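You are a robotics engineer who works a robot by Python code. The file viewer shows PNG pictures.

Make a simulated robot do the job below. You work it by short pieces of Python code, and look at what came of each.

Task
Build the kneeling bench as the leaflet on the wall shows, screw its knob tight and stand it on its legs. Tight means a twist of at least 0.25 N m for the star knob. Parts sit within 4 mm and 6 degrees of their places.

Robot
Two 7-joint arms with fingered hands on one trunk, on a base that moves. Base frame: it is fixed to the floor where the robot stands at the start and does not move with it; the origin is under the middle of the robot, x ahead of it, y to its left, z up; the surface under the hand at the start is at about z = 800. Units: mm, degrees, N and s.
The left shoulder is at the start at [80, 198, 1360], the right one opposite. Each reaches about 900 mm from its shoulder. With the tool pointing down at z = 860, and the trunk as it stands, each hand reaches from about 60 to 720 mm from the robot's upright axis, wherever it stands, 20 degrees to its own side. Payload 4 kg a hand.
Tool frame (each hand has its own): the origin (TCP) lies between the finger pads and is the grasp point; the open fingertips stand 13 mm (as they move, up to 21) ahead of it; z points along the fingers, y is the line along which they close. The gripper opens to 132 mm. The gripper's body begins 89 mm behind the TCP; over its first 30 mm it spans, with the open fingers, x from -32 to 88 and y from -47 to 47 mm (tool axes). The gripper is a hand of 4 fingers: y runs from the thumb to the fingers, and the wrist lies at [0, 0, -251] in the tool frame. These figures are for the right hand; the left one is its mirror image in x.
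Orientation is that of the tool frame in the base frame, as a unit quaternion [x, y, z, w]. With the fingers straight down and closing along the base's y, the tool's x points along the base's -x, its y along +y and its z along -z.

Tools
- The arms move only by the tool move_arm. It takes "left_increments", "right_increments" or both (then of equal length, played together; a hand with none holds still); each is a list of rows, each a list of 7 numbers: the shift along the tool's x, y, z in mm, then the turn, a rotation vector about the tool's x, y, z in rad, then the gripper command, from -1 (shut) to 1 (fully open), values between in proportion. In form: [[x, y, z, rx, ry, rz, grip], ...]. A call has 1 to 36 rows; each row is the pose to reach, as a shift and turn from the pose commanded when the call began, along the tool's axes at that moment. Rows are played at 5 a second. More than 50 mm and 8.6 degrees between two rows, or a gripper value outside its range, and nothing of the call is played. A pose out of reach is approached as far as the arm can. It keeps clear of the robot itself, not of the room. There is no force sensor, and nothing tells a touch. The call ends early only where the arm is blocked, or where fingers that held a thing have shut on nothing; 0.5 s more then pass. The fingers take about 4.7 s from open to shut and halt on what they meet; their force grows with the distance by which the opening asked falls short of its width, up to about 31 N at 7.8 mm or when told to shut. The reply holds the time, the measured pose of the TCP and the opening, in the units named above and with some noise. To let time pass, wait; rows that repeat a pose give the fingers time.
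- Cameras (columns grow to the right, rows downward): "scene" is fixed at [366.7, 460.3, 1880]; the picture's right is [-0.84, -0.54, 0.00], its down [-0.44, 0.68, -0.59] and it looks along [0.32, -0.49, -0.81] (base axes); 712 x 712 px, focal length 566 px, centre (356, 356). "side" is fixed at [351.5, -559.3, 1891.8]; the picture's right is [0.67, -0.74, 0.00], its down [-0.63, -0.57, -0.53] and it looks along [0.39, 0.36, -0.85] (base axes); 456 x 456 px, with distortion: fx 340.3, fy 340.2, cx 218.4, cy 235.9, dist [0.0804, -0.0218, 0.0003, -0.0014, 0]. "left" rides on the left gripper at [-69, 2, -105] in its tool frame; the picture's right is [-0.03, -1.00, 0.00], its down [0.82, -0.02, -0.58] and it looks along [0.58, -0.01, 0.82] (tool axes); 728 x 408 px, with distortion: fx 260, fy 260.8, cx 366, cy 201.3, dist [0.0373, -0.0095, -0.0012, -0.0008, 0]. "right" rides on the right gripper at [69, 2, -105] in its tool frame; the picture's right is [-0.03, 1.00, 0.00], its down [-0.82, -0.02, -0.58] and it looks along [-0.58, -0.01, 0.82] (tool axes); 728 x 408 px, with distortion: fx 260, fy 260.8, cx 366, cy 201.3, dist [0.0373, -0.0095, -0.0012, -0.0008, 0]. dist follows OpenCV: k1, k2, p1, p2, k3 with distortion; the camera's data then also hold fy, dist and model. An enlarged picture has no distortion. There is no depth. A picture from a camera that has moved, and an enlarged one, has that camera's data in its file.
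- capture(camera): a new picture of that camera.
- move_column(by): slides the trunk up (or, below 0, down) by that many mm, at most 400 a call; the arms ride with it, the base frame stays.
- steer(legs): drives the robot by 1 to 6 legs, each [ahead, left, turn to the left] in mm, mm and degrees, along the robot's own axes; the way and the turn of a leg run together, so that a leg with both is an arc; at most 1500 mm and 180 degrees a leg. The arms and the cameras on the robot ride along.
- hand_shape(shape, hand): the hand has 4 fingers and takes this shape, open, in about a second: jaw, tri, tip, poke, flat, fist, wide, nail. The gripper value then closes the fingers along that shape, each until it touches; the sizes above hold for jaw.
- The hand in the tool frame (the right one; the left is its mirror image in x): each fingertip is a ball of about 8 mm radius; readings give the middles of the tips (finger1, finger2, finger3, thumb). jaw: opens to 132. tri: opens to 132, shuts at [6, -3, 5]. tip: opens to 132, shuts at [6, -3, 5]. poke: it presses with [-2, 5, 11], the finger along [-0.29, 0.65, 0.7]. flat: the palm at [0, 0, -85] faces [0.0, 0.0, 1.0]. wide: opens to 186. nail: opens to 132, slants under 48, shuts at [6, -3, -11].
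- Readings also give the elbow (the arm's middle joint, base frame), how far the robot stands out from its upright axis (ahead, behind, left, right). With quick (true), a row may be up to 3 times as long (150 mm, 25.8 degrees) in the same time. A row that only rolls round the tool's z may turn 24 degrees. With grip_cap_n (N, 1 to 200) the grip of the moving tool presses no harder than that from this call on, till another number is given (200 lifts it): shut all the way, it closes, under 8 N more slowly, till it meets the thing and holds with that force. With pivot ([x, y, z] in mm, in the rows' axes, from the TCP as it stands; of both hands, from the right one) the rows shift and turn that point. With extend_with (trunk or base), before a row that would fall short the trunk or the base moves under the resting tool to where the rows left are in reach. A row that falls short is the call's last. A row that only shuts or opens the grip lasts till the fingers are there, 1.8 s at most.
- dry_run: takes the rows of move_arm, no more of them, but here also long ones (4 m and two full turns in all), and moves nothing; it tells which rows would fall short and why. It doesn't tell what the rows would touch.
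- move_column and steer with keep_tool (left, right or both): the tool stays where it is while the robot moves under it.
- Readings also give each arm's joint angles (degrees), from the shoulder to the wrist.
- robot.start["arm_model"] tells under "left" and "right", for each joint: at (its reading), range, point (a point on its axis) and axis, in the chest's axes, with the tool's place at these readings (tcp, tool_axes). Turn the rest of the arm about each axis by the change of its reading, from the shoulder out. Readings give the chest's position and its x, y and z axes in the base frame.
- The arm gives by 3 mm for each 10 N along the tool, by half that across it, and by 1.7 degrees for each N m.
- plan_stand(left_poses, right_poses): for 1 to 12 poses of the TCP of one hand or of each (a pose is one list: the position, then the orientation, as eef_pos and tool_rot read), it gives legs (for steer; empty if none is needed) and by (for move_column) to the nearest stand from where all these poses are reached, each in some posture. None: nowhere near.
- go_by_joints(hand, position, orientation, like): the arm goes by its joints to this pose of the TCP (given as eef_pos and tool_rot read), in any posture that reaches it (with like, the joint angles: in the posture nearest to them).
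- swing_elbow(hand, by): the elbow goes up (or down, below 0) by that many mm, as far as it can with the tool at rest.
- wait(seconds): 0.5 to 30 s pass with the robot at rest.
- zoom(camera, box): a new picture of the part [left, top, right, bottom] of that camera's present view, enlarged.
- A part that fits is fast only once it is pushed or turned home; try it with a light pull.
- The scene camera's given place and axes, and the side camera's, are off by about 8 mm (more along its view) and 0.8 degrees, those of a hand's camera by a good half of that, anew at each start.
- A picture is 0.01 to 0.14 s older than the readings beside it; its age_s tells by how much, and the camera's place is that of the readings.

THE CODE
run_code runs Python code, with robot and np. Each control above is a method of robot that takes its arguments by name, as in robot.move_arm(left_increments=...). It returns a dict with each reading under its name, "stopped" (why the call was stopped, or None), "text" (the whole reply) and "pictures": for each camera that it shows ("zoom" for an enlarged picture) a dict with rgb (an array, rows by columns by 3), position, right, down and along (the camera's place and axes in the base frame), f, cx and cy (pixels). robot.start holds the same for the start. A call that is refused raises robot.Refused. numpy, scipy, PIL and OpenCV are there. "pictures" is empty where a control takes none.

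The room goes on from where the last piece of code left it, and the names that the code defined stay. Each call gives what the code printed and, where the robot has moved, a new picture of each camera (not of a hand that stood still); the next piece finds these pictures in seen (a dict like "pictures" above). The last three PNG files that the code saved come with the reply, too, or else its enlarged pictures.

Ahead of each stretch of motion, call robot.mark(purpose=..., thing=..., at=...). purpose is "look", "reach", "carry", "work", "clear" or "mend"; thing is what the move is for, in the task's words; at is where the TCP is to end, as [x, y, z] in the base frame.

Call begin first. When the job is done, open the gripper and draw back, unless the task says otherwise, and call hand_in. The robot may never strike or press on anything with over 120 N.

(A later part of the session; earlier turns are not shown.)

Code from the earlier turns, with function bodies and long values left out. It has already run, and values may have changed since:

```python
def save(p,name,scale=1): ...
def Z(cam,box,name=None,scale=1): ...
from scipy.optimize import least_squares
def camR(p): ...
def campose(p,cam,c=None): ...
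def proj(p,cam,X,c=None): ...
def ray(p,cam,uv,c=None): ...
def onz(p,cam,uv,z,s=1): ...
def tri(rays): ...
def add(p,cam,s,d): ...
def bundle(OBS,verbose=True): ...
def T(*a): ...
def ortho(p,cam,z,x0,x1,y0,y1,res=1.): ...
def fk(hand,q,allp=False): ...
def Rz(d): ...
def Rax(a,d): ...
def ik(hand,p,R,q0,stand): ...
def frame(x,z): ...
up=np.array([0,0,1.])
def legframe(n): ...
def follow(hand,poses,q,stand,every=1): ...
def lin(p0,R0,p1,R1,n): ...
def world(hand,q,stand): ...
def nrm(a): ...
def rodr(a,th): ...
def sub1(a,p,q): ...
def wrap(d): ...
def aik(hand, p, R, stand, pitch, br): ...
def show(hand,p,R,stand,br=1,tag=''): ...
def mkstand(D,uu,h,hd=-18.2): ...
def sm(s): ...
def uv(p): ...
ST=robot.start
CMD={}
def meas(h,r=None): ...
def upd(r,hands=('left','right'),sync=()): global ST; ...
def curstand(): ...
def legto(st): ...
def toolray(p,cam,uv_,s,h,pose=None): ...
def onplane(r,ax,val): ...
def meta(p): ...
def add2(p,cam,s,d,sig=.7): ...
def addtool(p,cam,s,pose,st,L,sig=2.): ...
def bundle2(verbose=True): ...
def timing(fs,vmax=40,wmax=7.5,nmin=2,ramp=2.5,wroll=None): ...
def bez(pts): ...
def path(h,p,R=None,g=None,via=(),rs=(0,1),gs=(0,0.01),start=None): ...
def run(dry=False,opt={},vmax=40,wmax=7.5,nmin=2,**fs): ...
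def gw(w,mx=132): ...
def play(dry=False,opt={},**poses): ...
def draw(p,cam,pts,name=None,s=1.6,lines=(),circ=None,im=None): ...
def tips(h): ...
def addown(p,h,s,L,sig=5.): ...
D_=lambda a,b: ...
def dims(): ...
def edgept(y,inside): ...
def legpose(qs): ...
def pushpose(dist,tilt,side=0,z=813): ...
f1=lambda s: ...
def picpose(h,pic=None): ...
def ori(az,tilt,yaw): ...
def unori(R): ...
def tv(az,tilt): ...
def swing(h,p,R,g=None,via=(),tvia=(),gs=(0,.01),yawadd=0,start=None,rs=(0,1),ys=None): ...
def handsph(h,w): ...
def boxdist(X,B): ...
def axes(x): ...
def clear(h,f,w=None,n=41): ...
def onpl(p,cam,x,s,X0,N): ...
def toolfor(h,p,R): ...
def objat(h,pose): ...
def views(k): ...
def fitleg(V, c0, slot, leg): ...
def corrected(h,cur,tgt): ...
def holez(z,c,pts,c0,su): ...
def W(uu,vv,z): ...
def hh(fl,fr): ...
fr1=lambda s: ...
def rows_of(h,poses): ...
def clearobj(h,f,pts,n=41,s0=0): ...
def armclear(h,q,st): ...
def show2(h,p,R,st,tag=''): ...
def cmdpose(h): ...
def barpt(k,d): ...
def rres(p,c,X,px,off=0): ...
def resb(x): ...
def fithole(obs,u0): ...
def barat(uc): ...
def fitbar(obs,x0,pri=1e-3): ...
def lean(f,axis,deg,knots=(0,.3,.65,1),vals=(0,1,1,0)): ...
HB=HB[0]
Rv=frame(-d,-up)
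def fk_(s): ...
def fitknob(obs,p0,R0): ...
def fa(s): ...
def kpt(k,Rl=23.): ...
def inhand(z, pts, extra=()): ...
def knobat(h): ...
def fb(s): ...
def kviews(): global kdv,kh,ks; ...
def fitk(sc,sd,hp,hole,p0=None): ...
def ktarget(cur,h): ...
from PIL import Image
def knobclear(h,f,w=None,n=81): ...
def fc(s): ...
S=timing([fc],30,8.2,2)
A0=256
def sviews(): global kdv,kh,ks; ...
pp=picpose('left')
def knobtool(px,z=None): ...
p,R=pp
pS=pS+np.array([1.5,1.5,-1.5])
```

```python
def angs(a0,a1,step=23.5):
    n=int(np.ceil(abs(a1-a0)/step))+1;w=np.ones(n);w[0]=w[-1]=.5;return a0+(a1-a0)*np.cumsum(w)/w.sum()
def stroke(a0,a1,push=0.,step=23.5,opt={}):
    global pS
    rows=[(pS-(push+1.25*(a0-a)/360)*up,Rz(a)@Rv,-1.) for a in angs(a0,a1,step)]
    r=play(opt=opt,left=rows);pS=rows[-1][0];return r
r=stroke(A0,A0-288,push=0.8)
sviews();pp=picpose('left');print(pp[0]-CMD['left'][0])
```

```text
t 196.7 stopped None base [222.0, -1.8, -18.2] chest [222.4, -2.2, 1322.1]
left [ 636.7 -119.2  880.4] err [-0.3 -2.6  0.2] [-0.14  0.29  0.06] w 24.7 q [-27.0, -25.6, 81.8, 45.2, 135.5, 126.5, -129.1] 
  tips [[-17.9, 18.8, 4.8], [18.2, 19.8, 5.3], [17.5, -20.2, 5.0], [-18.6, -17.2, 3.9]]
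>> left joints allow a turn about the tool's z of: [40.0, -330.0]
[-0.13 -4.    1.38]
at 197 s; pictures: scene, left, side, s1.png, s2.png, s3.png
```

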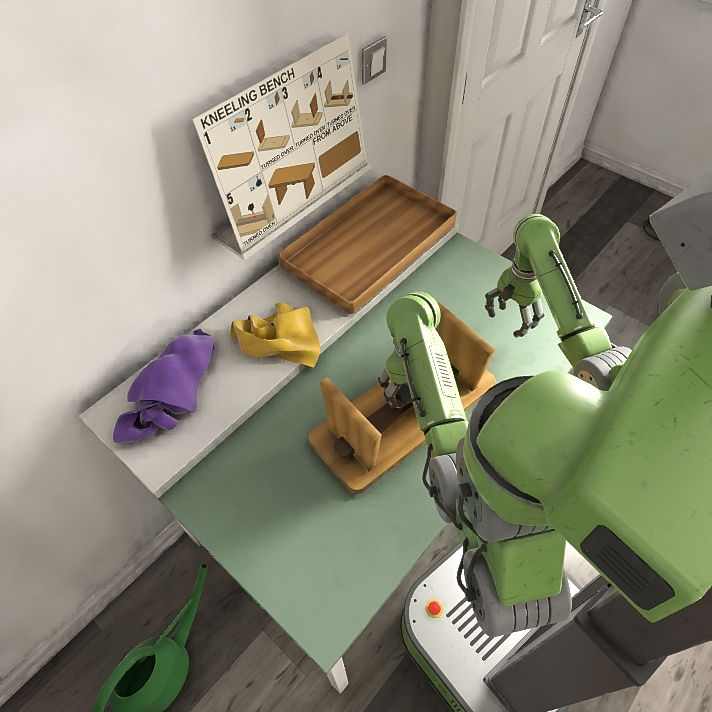

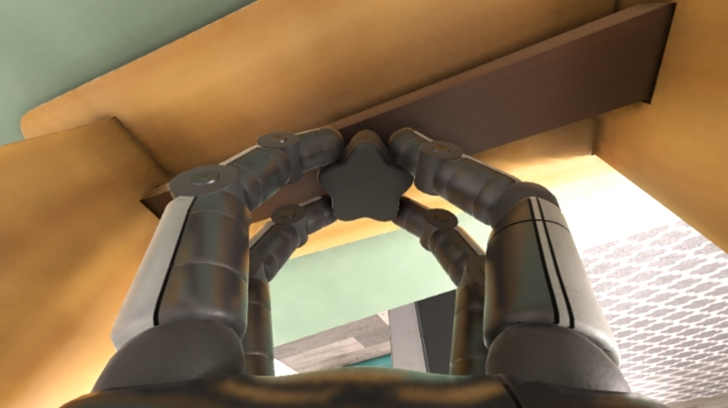

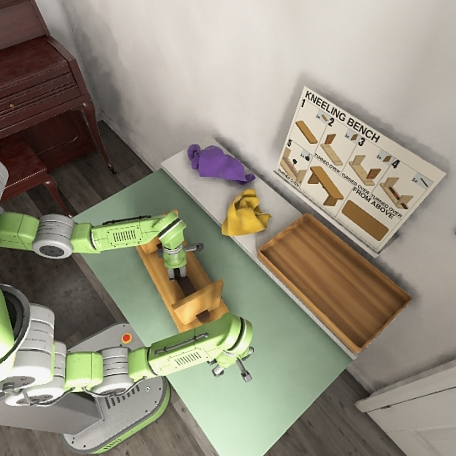

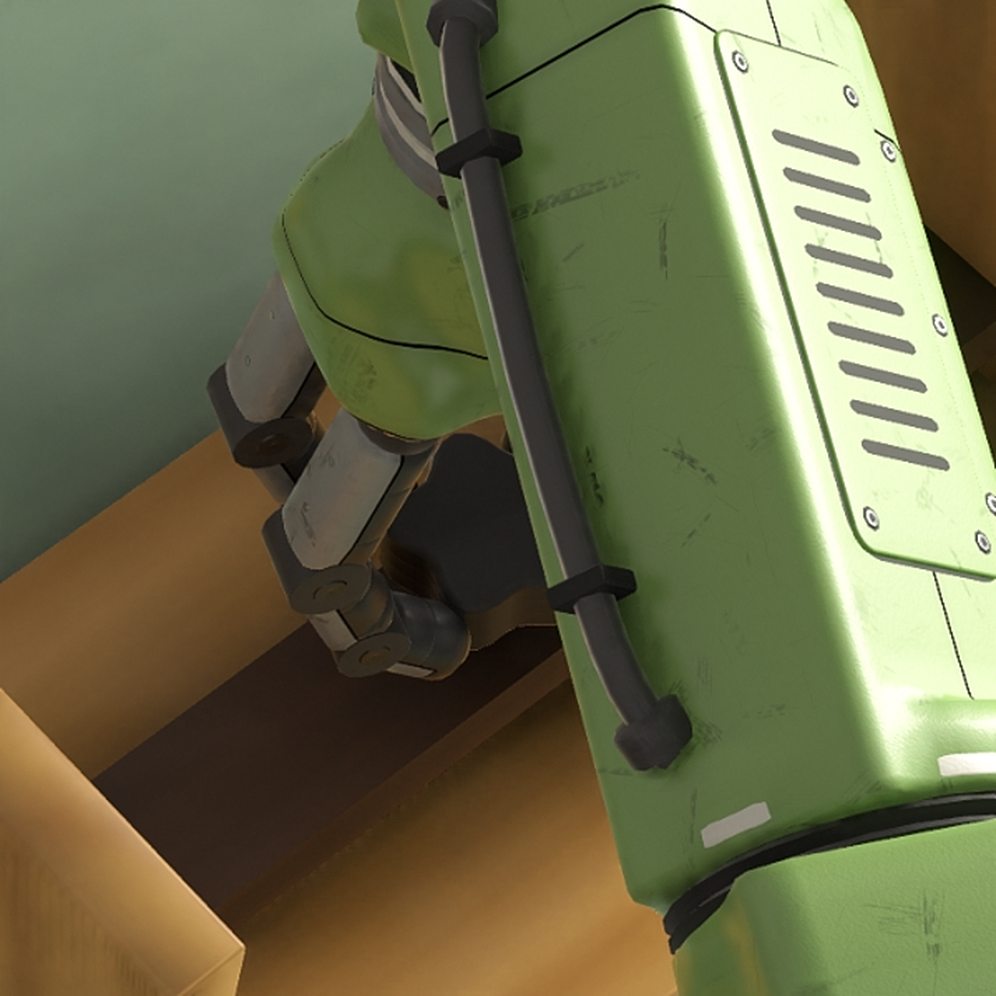

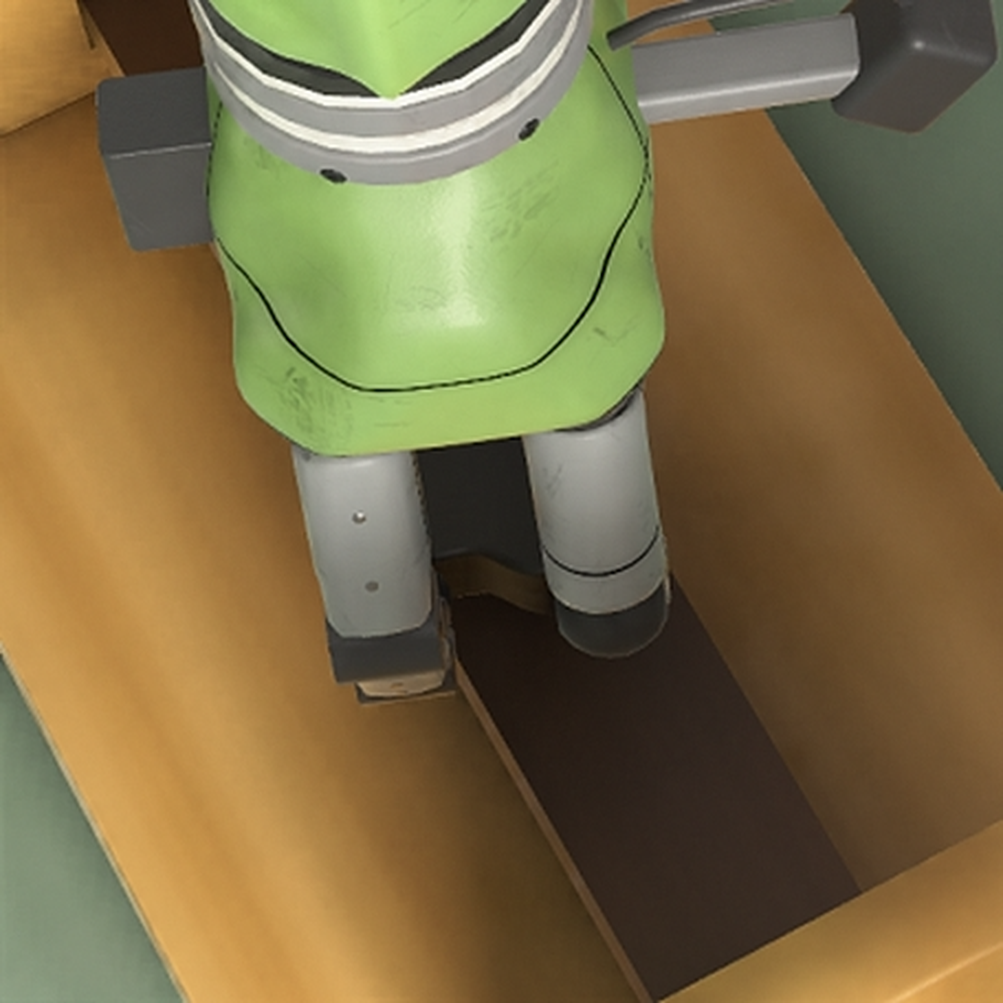

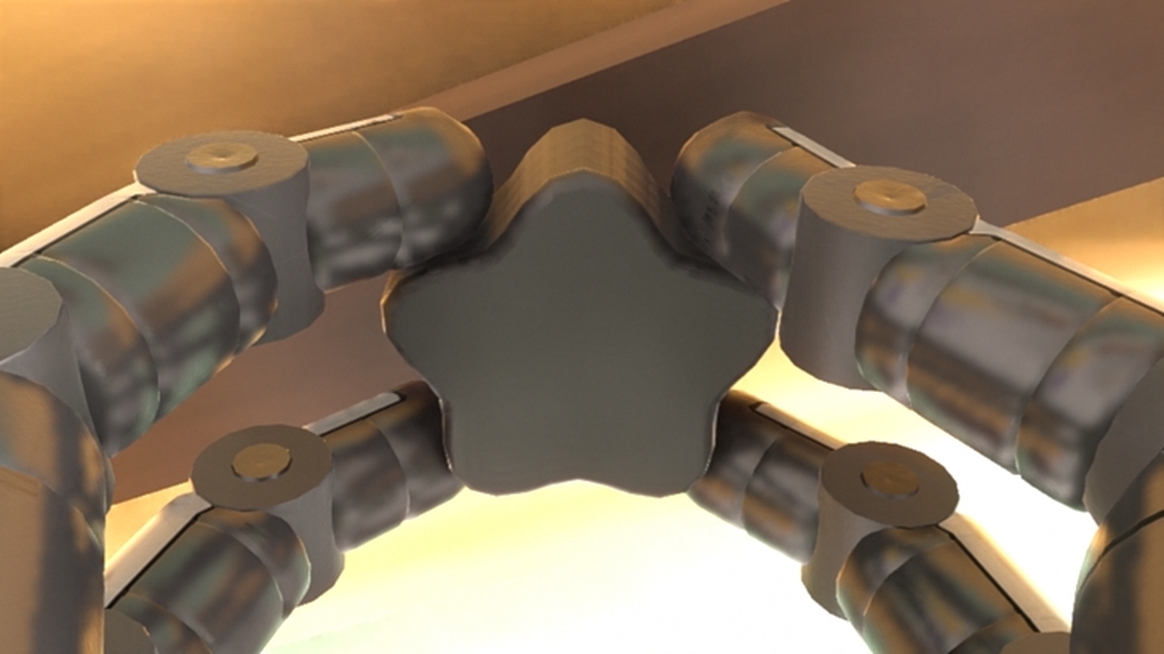

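```python
def back(a0,a1,dp=np.zeros(3)):
    global pS
    g=gw(50,186);rows=[(pS,Rz(a0)@Rv,g)];pS=pS+dp
    return play(left=rows+[(pS,Rz(a)@Rv,g) for a in angs(a0,a1)])
def hviews():
    global ks,kdv,kh
    ks=Z('scene',[377,360,437,420],'s1.png',1.4);kdv=Z('side',[157,250,199,292],'s2.png',2.2);kh=Z('left',[246,100,486,260],'s3.png',1.6)
r=back(A0-288,A0,np.array([0.3,0,0.5]));hviews()
```

```text
t 201.3 stopped None base [222.1, -1.8, -18.2] chest [222.8, -2.6, 1322.5]
left [ 638.5 -117.9  880.3] err [ 1.2 -1.3 -0.4] [-0.16  0.03  0.23] w 51.1 q [-27.0, -1.2, 28.4, 90.8, 106.9, 162.7, 130.8] 
  tips [[-18.0, 32.0, 4.9], [18.2, 32.8, 5.2], [18.2, -33.8, 4.8], [-19.2, -32.7, 4.9]]
>> left joints allow a turn about the tool's z of: [330.0, -40.0]
at 201 s; pictures: scene, left, side, s1.png, s2.png, s3.png
```

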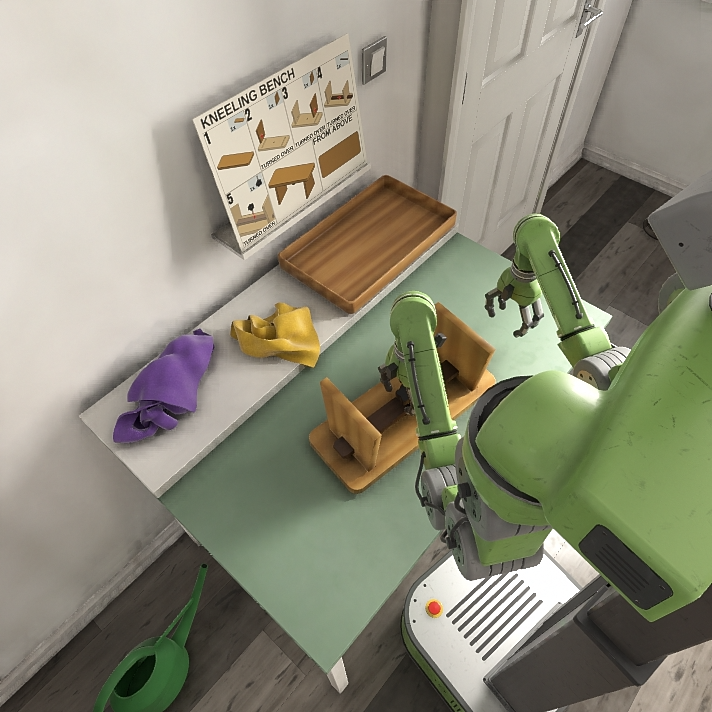

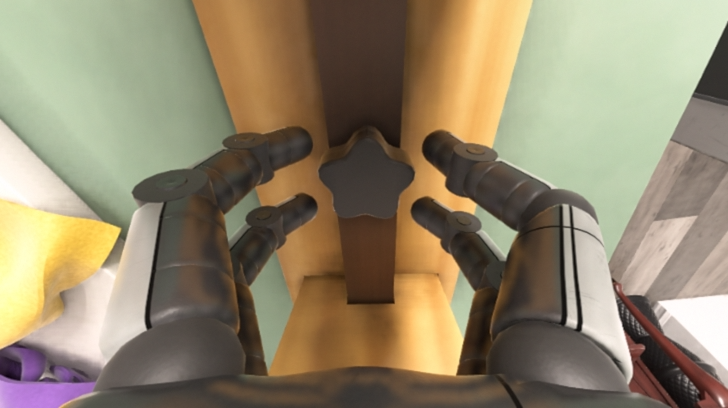

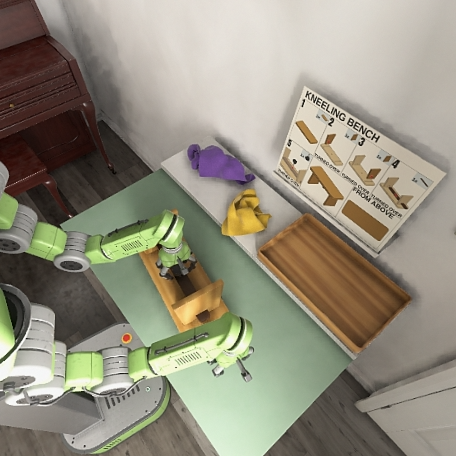

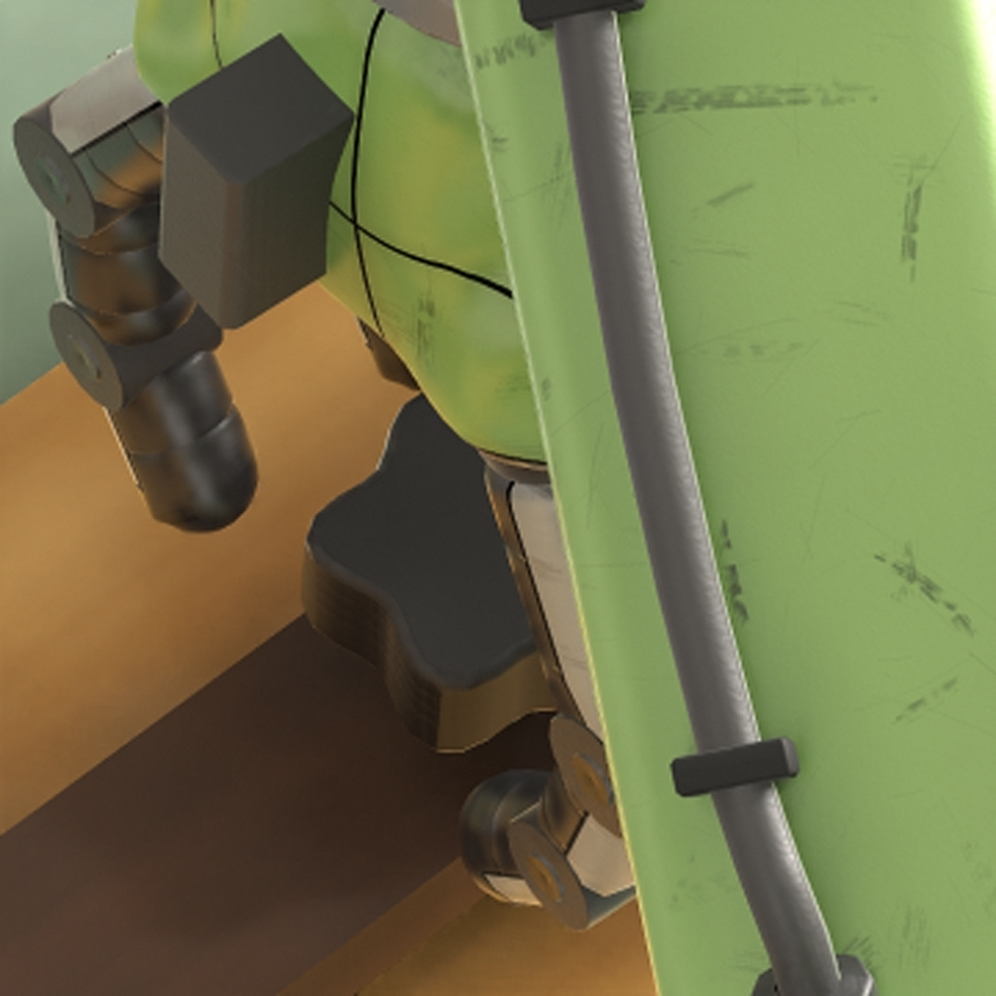

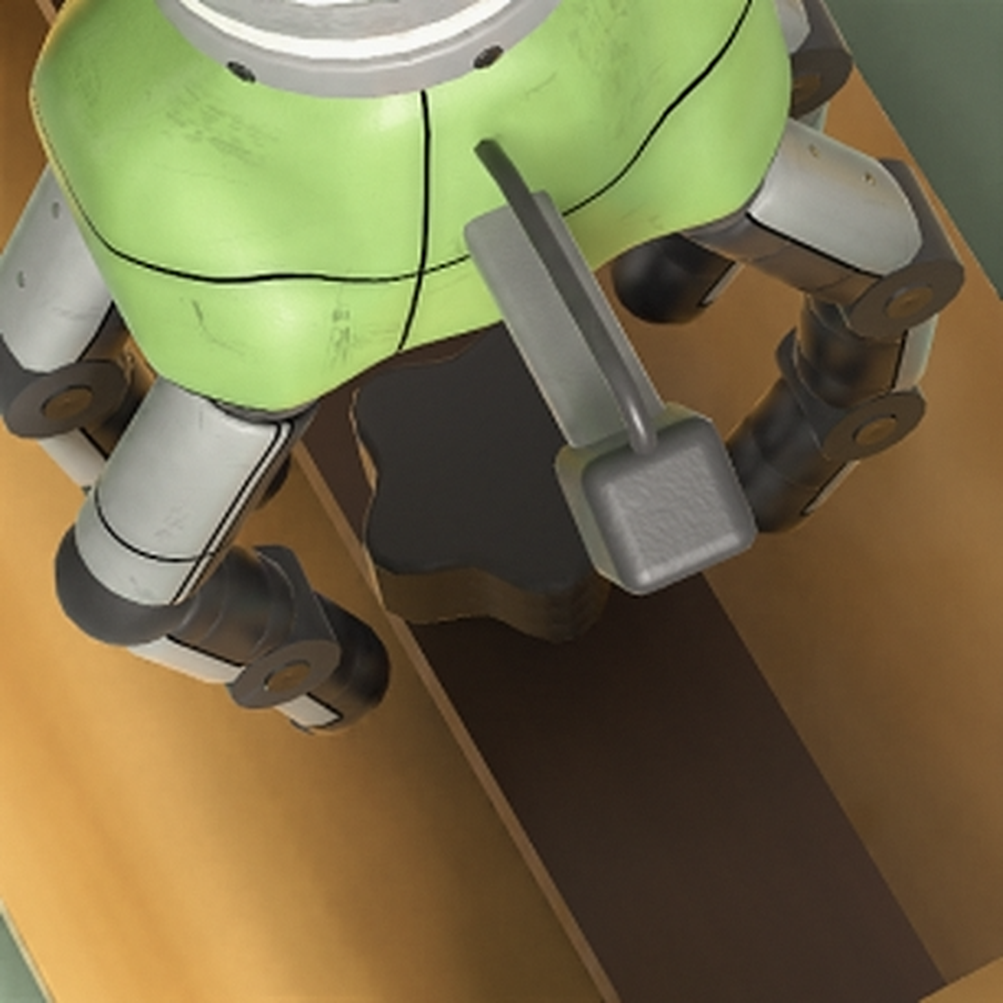

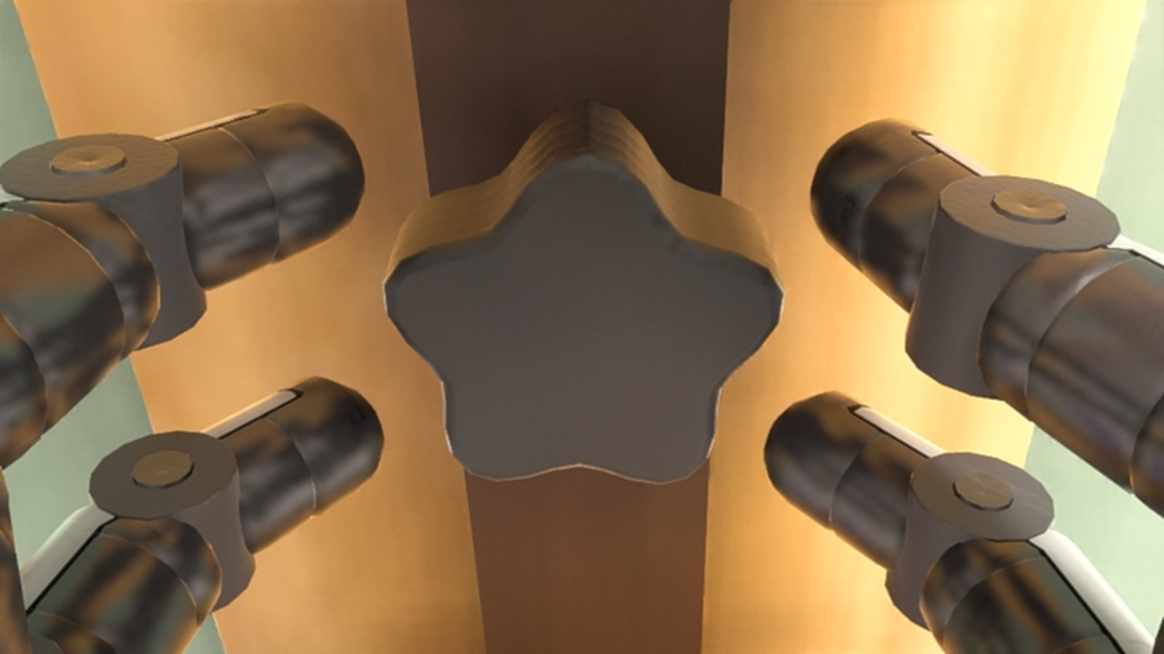

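```python
def centre(px):
    x=knobtool(px);R=CMD['left'][1];e=R@np.array([x[0]+0.35,x[1]+0.85,x[2]+3.5]);print('shift',e);return e
e=centre([(588,154),(783,298),(688,477),(473,475),(385,291)])
HIST=[(ks,kdv)]
def grip(a,e,cap=15):
    global pS
    pS=pS+e;return play(opt={'grip_cap_n':cap},left=[(pS,Rz(a)@Rv,gw(46,186)),(pS,Rz(a)@Rv,-1.)])
grip(A0,np.clip(e,-2,2)*0.8);stroke(A0,A0-288);r=back(A0-288,A0);hviews();HIST.append((ks,kdv))
```

```text
knob top in tool [ -1.87  -1.54  -3.22 179.14] res 0.15091298932087938 world [-0.81  0.55 32.69]
shift [-1.2  -1.16 -0.28]
t 203.2 stopped None base [222.1, -1.8, -18.2] chest [223.2, -2.9, 1322.4]
left [ 638.1 -119.4  879.1] err [ 1.76 -1.87 -1.38] [-0.03 -0.16  0.07] w 26.5 q [-27.1, -1.1, 27.9, 91.0, 107.2, 162.3, 131.1] 
  tips [[-18.2, 20.3, 3.8], [18.3, 19.5, 5.4], [17.5, -20.4, 4.5], [-18.5, -19.3, 3.9]]
>> left joints allow a turn about the tool's z of: [330.0, -40.0]
t 206.7 stopped None base [222.1, -1.8, -18.2] chest [224.6, -3.4, 1325.0]
left [ 636.1 -118.5  879.5] err [-0.24 -0.97  0.02] [ 0.08  0.22 -0.3 ] w 25.7 q [-27.2, -25.5, 81.5, 44.5, 135.9, 125.6, -128.6] 
  tips [[-17.9, 18.8, 3.8], [18.3, 19.5, 5.4], [17.5, -20.4, 4.5], [-18.5, -19.3, 3.9]]
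>> left joints allow a turn about the tool's z of: [40.0, -330.0]
t 211.1 stopped None base [222.1, -1.8, -18.2] chest [225.1, -1.9, 1325.1]
left [ 638.5 -119.8  879.6] err [ 2.16 -2.27  0.12] [0.03 0.16 0.39] w 49.3 q [-27.1, -1.6, 29.4, 89.1, 109.9, 159.7, 133.9] 
  tips [[-18.1, 33.5, 4.9], [17.5, 32.8, 5.7], [18.1, -32.6, 5.2], [-17.8, -32.9, 6.5]]
>> left joints allow a turn about the tool's z of: [330.0, -40.0]
at 211 s; pictures: scene, side, s1.png, s2.png, s3.png
```

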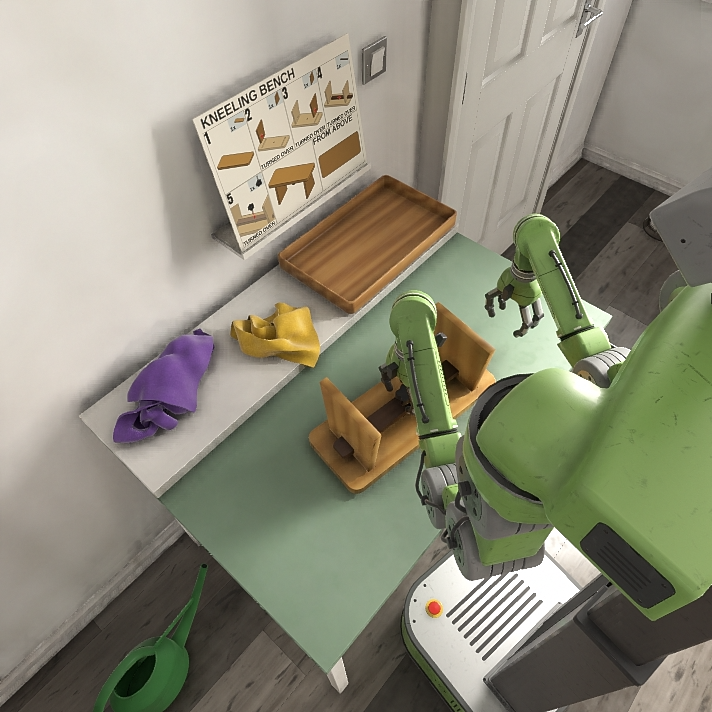

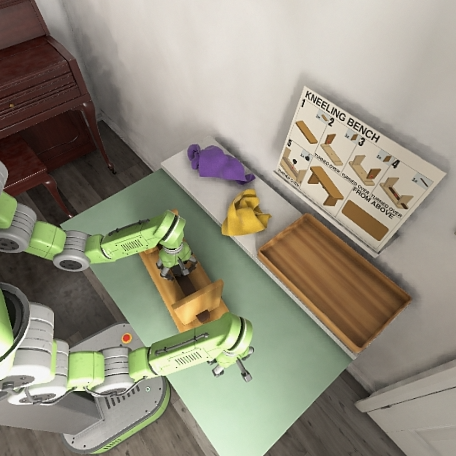

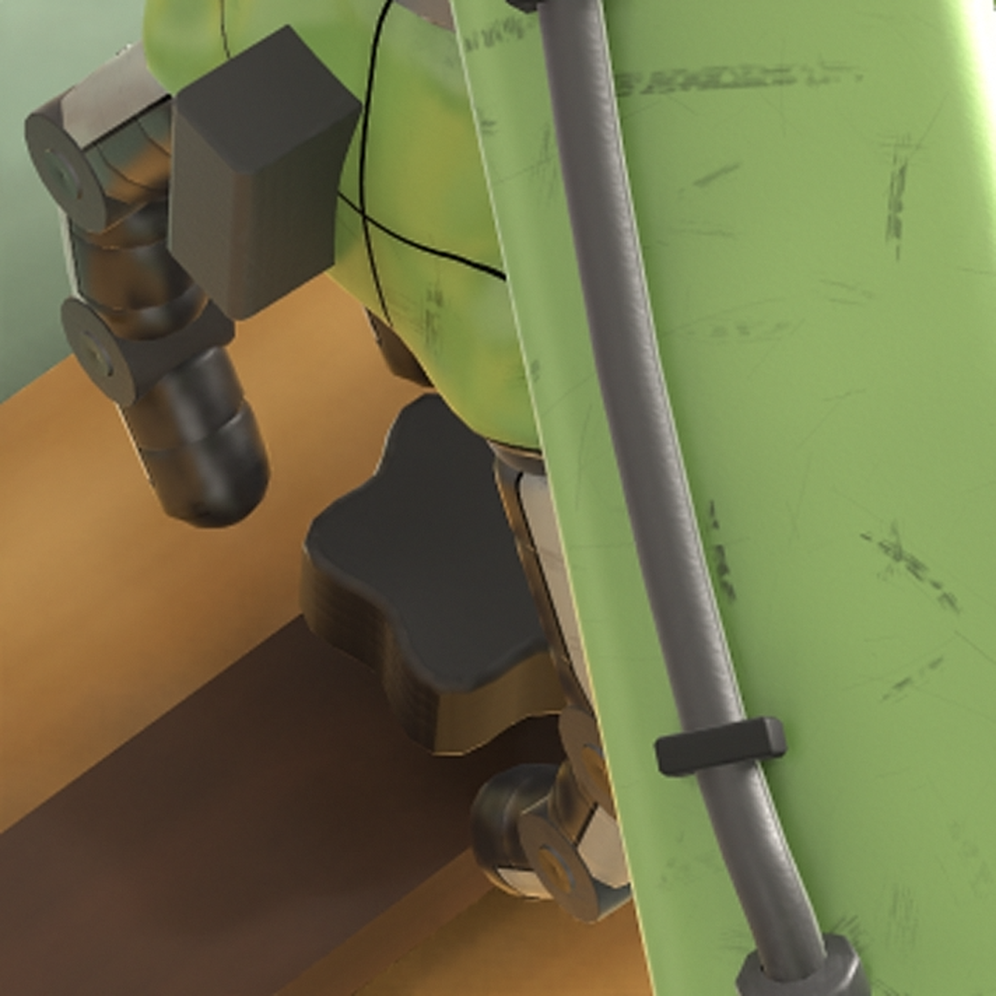

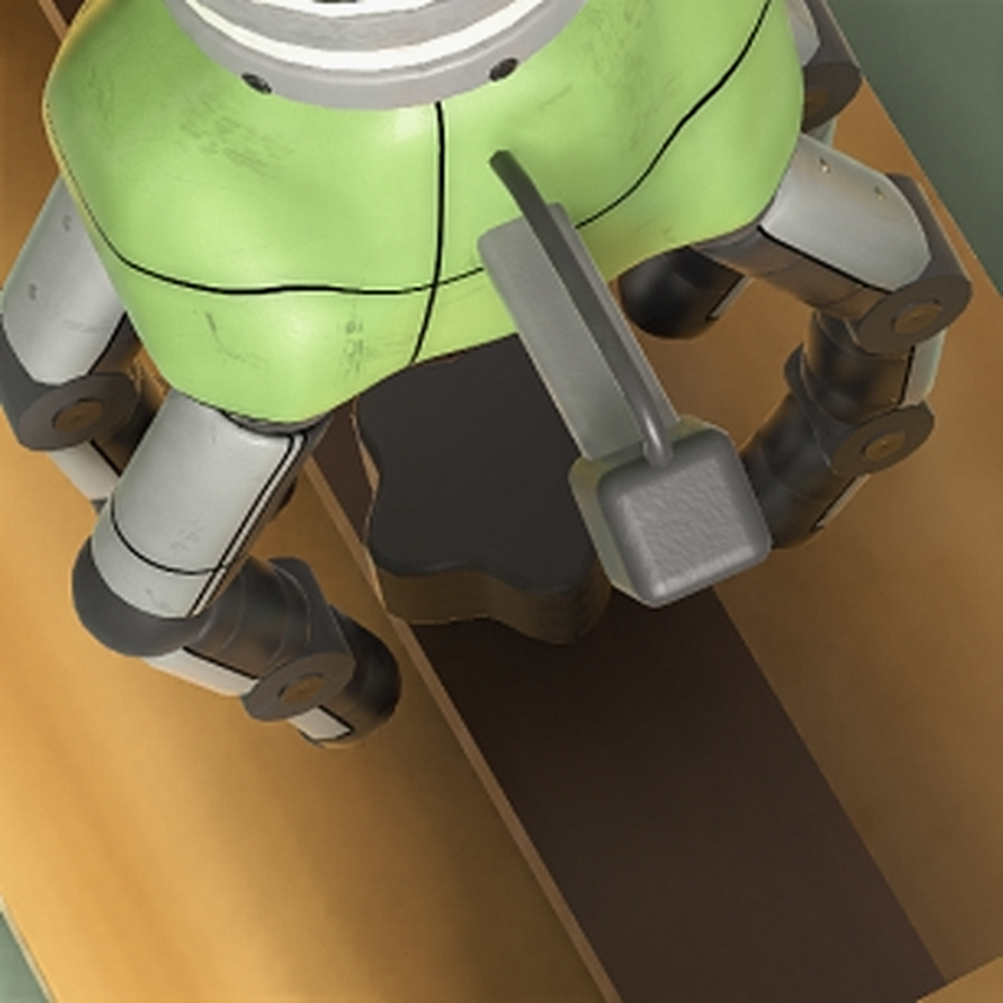

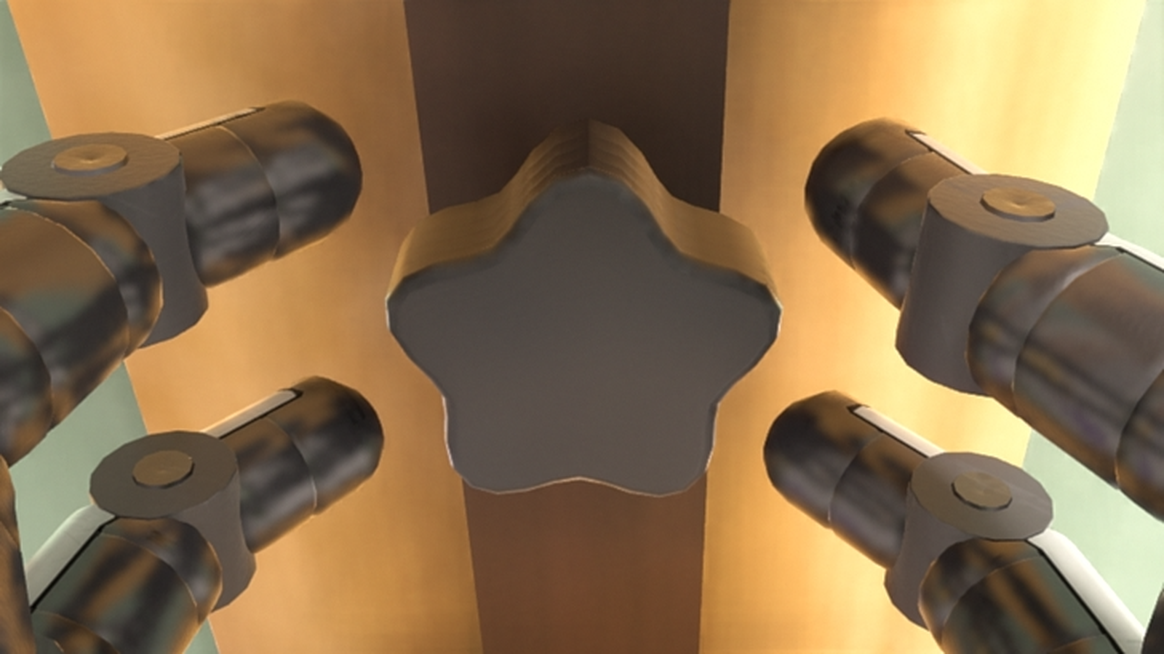

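```python
def bright(z,name,scale,lo=10,hi=90):
    a=np.clip((z['rgb'].astype(float)-lo)/(hi-lo),0,1)**0.7*255;im=Image.fromarray(a.astype(np.uint8));im.resize((int(im.width*scale),int(im.height*scale)),Image.LANCZOS).save(name)
bright(kdv,'s2.png',2.2);bright(ks,'s1.png',1.4)
e=centre([(588,172),(780,312),(686,491),(474,488),(388,307)])
```

```text
knob top in tool [  0.16  -1.58  -3.18 179.13] res 0.23857897821335428 world [-0.39  1.24 31.22]
shift [-0.49  0.74 -0.32]
at 211 s; pictures: s2.png, s1.png
```

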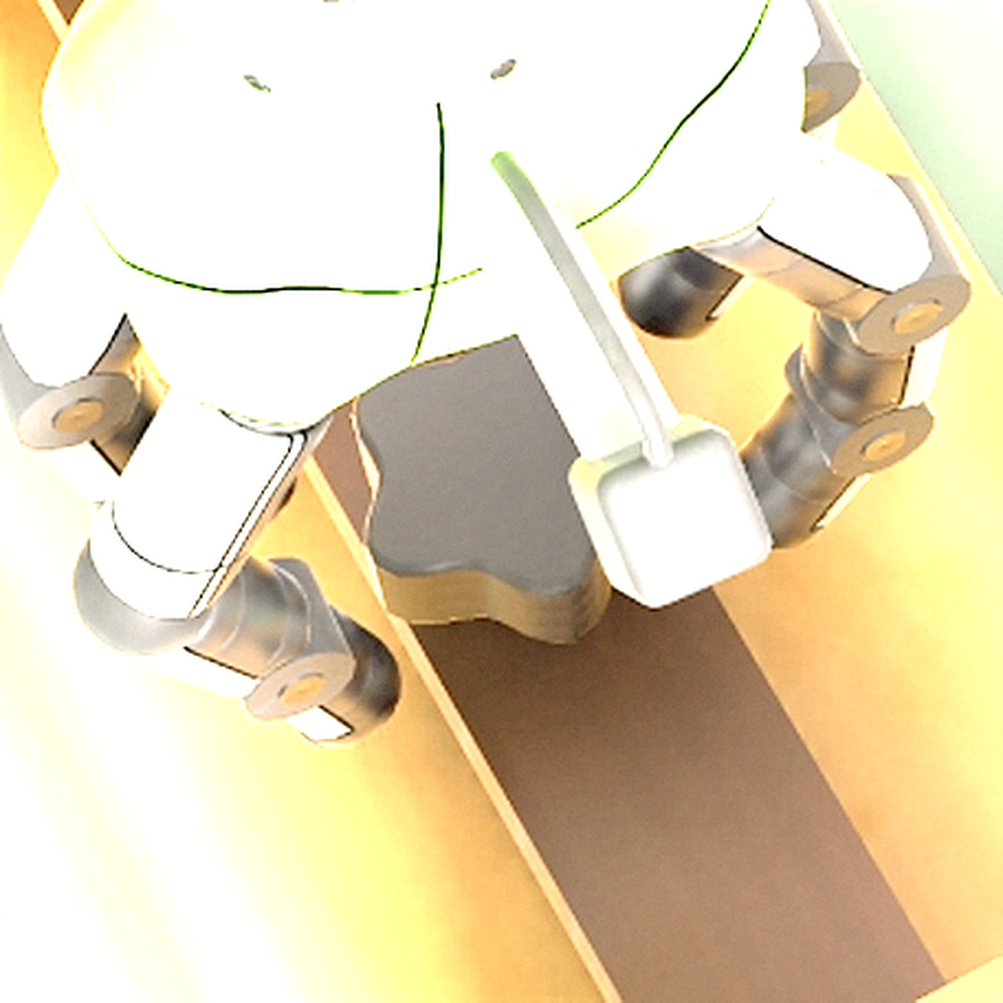

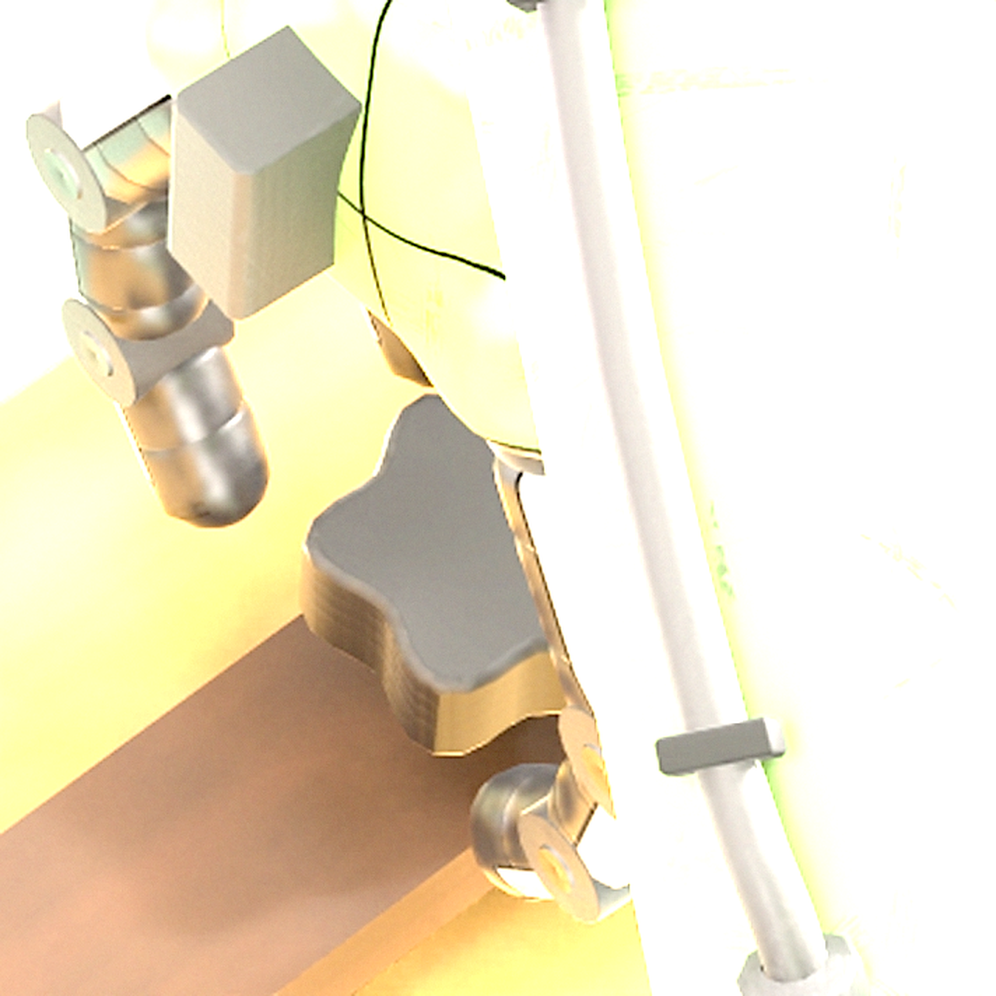

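```python
def grip(a,e,cap=6):
    global pS
    pS=pS+e;return play(opt={'grip_cap_n':cap},left=[(pS,Rz(a)@Rv,gw(44,186)),(pS,Rz(a)@Rv,-1.)])
grip(A0,e*0.6);stroke(A0,A0-288);k0=Z('left',[246,100,486,260],'s0.png',1.6)
r=back(A0-288,A0);hviews();HIST.append((ks,kdv))
def combo():
    im=Image.new('RGB',(1200,600));im.paste(Image.open('s1.png').crop((150,300,750,900)),(0,0));im.paste(Image.open('s2.png').crop((200,300,800,900)),(600,0));im.save('s5.png')
    Image.open('s0.png').save('s6.png');Image.open('s3.png').save('s7.png')
combo()
```

```text
t 212.7 stopped None base [222.1, -1.8, -18.2] chest [225.4, -2.1, 1325.1]
left [ 637.3 -118.6  879.4] err [ 1.25 -1.52  0.11] [-0.    0.41 -0.02] w 25.4 q [-27.1, -1.8, 29.2, 89.4, 110.2, 159.4, 133.8] 
  tips [[-18.4, 20.0, 4.7], [18.1, 20.7, 4.3], [18.1, -20.8, 5.1], [-19.5, -19.9, 5.3]]
>> left joints allow a turn about the tool's z of: [330.0, -40.0]
t 216.0 stopped None base [222.0, -1.8, -18.2] chest [224.0, -2.5, 1329.0]
left [ 637.  -119.1  876.4] err [ 0.95 -2.02 -1.89] [-0.18  0.19 -0.15] w 25.2 q [-27.1, -24.8, 78.9, 46.8, 135.7, 125.9, -128.7] 
  tips [[-18.4, 18.8, 5.7], [18.1, 20.7, 4.3], [18.1, -20.8, 5.1], [-19.3, -18.8, 4.7]]
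>> left joints allow a turn about the tool's z of: [50.0, -330.0]
t 220.4 stopped None base [222.1, -1.8, -18.2] chest [224.5, -2.2, 1329.0]
left [ 637.  -118.9  876.3] err [ 0.95 -1.82 -1.99] [0.06 0.32 0.39] w 50.4 q [-27.2, -1.1, 27.5, 89.8, 111.5, 157.8, 135.5] 
  tips [[-16.9, 33.0, 4.8], [18.1, 32.6, 4.4], [18.3, -32.8, 4.5], [-17.8, -33.8, 4.8]]
>> left joints allow a turn about the tool's z of: [330.0, -40.0]
at 220 s; pictures: scene, side, s5.png, s6.png, s7.png
```

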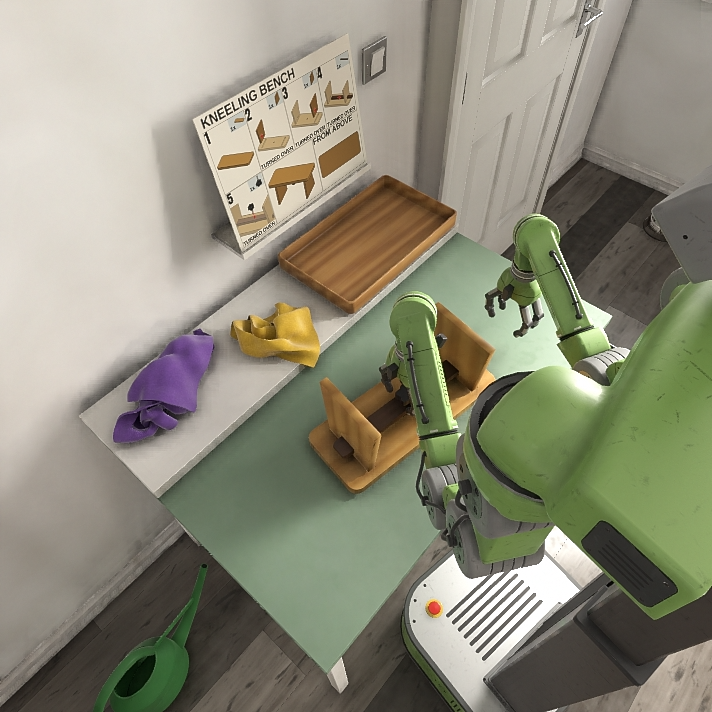

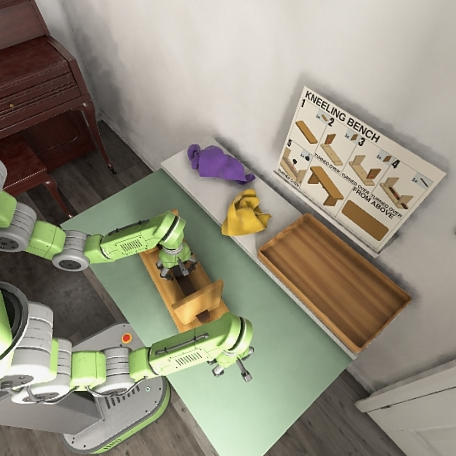

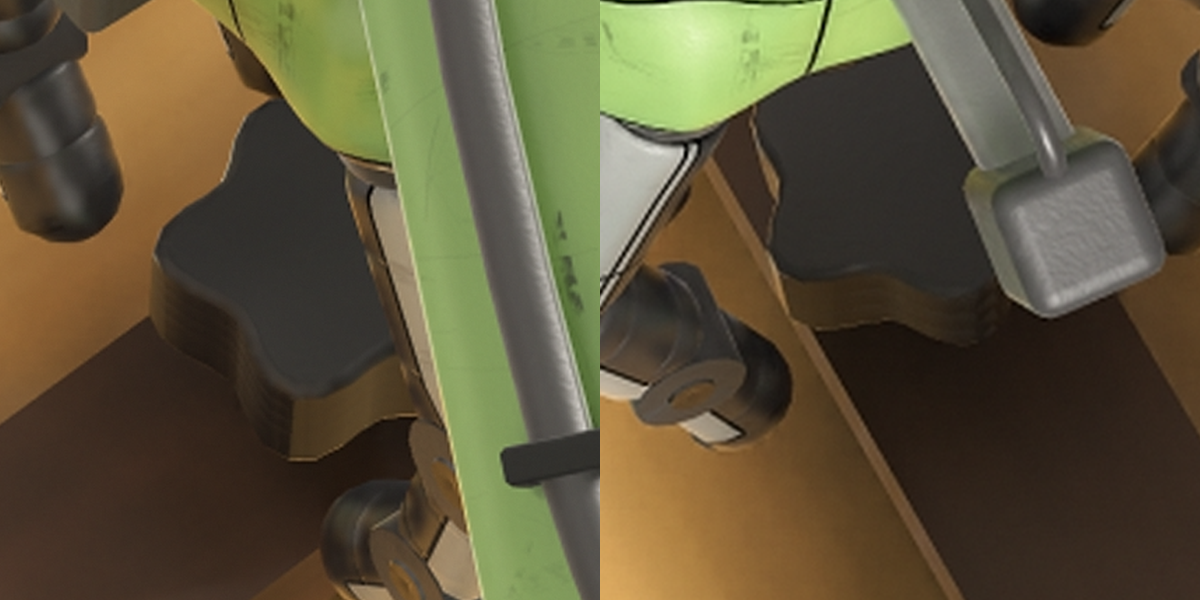

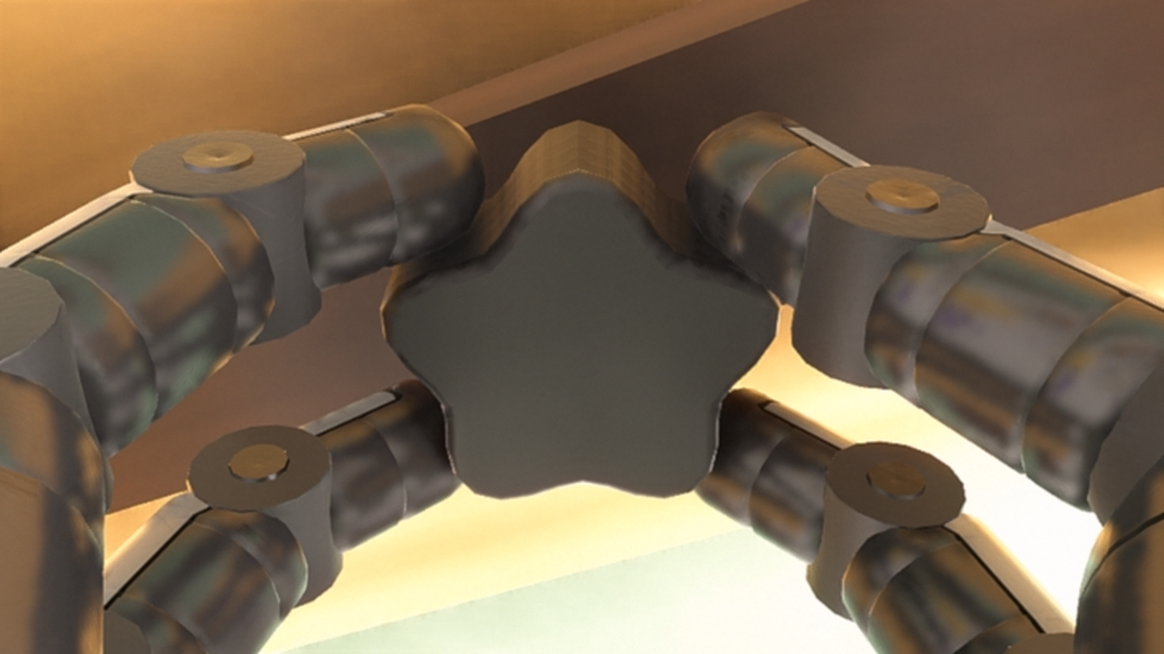

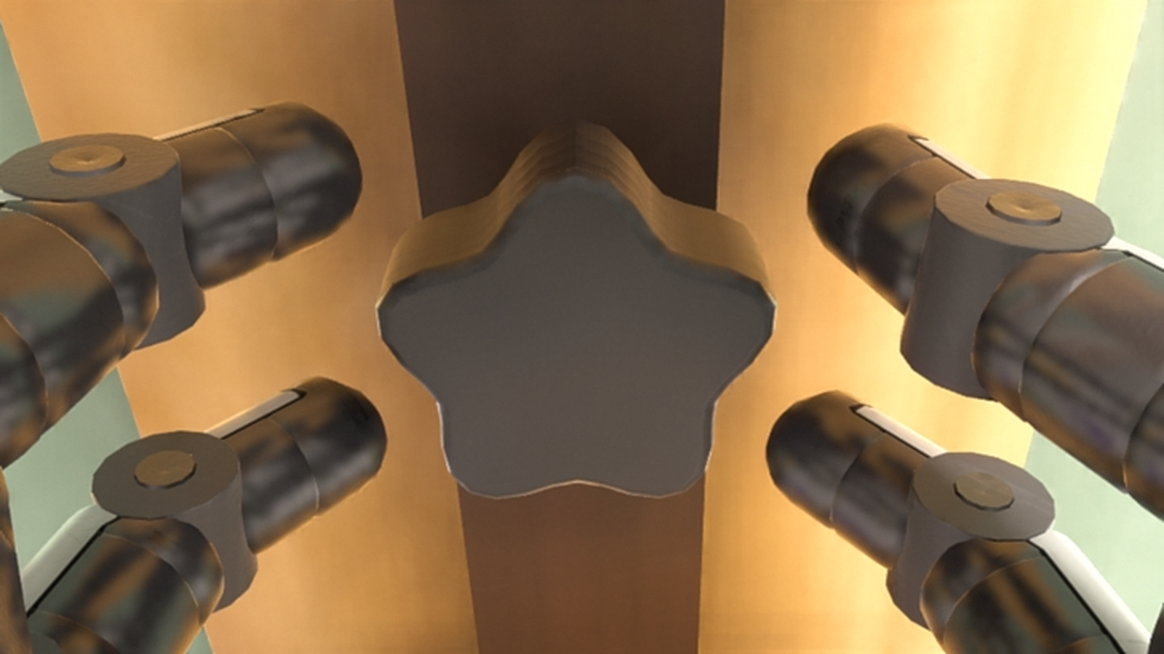

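```python
def benchmark():
    z=Z('scene',[290,410,370,500]);a=z['rgb'].astype(float);m=(a[...,0]>a[...,1]*1.15);ys,xs=np.nonzero(m);return np.array([xs.mean(),ys.mean()])
def parts(a0,a1,n,step=23.5):
    b0=benchmark();t0=np.array(ST['left_fingertips']);A=np.linspace(a0,a1,n+1)
    for x,y in zip(A[:-1],A[1:]):
        stroke(x,y,step=step);db=np.linalg.norm(benchmark()-b0);dt=np.abs(np.array(ST['left_fingertips'])-t0).max();print('== at',y,'bench',round(db,1),'tips',round(dt,1))
        if db>8 or dt>2.6 or ST['stopped']: return y
    return None
e=centre([(577,172),(775,313),(683,494),(467,493),(377,310)])
grip(A0,e*0.6);AN=parts(A0,A0-288,3);print(AN);hviews()
```

```text
knob top in tool [ -0.55  -0.72  -4.88 178.56] res 0.2027186519502635 world [-0.34  0.13 30.59]
shift [ 0.04 -0.23  1.38]
t 222.4 stopped None base [222.0, -1.8, -18.2] chest [224.5, -2.2, 1328.9]
left [ 636.7 -118.8  876.2] err [ 0.62 -1.58 -2.91] [ 0.22  0.29 -0.18] w 24.7 q [-27.2, -1.2, 27.6, 89.8, 111.6, 157.8, 135.2] 
  tips [[-18.2, 19.8, 4.5], [18.2, 20.7, 4.3], [18.1, -21.3, 6.5], [-19.2, -20.1, 5.4]]
>> left joints allow a turn about the tool's z of: [330.0, -40.0]
t 224.0 stopped None base [222.1, -1.8, -18.2] chest [224.5, -3.0, 1332.0]
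left [ 637.2 -119.1  876.1] err [ 1.12 -1.88 -2.68] [ 0.17  0.2  -0.08] w 26.2 q [-27.3, -10.4, 45.9, 76.2, 121.3, 146.1, 49.2] 
  tips [[-17.5, 18.8, 3.5], [18.2, 20.7, 4.3], [18.5, -21.0, 5.4], [-17.9, -19.3, 4.7]]
>> left joints allow a turn about the tool's z of: [240.0, -130.0]
== at 160.0 bench 0.0 tips 1.3
t 225.9 stopped None base [222.1, -1.8, -18.2] chest [225.5, -2.8, 1332.2]
left [ 637.2 -119.4  875.9] err [ 1.12 -2.18 -2.55] [-0.11  0.2  -0.47] w 24.3 q [-27.1, -18.4, 62.3, 62.9, 129.5, 135.6, -39.2] 
  tips [[-17.5, 18.8, 3.5], [18.2, 20.7, 4.3], [18.5, -21.0, 5.4], [-19.0, -18.6, 5.2]]
>> left joints allow a turn about the tool's z of: [140.0, -230.0]
== at 64.0 bench 0.4 tips 1.5
t 228.3 stopped None base [222.0, -1.8, -18.2] chest [224.6, -2.4, 1332.2]
left [ 637.7 -120.9  877.8] err [ 1.62 -3.68 -0.31] [0.04 0.11 0.32] w 25.0 q [-27.4, -23.6, 75.6, 49.6, 134.8, 127.1, -129.0] 
  tips [[-18.2, 19.8, 5.5], [18.2, 20.7, 4.3], [18.5, -21.0, 5.4], [-18.9, -18.9, 4.9]]
>> left joints allow a turn about the tool's z of: [50.0, -330.0]
== at -32.0 bench 0.6 tips 1.2
None
at 228 s; pictures: scene, left, side, s1.png, s2.png, s3.png
```

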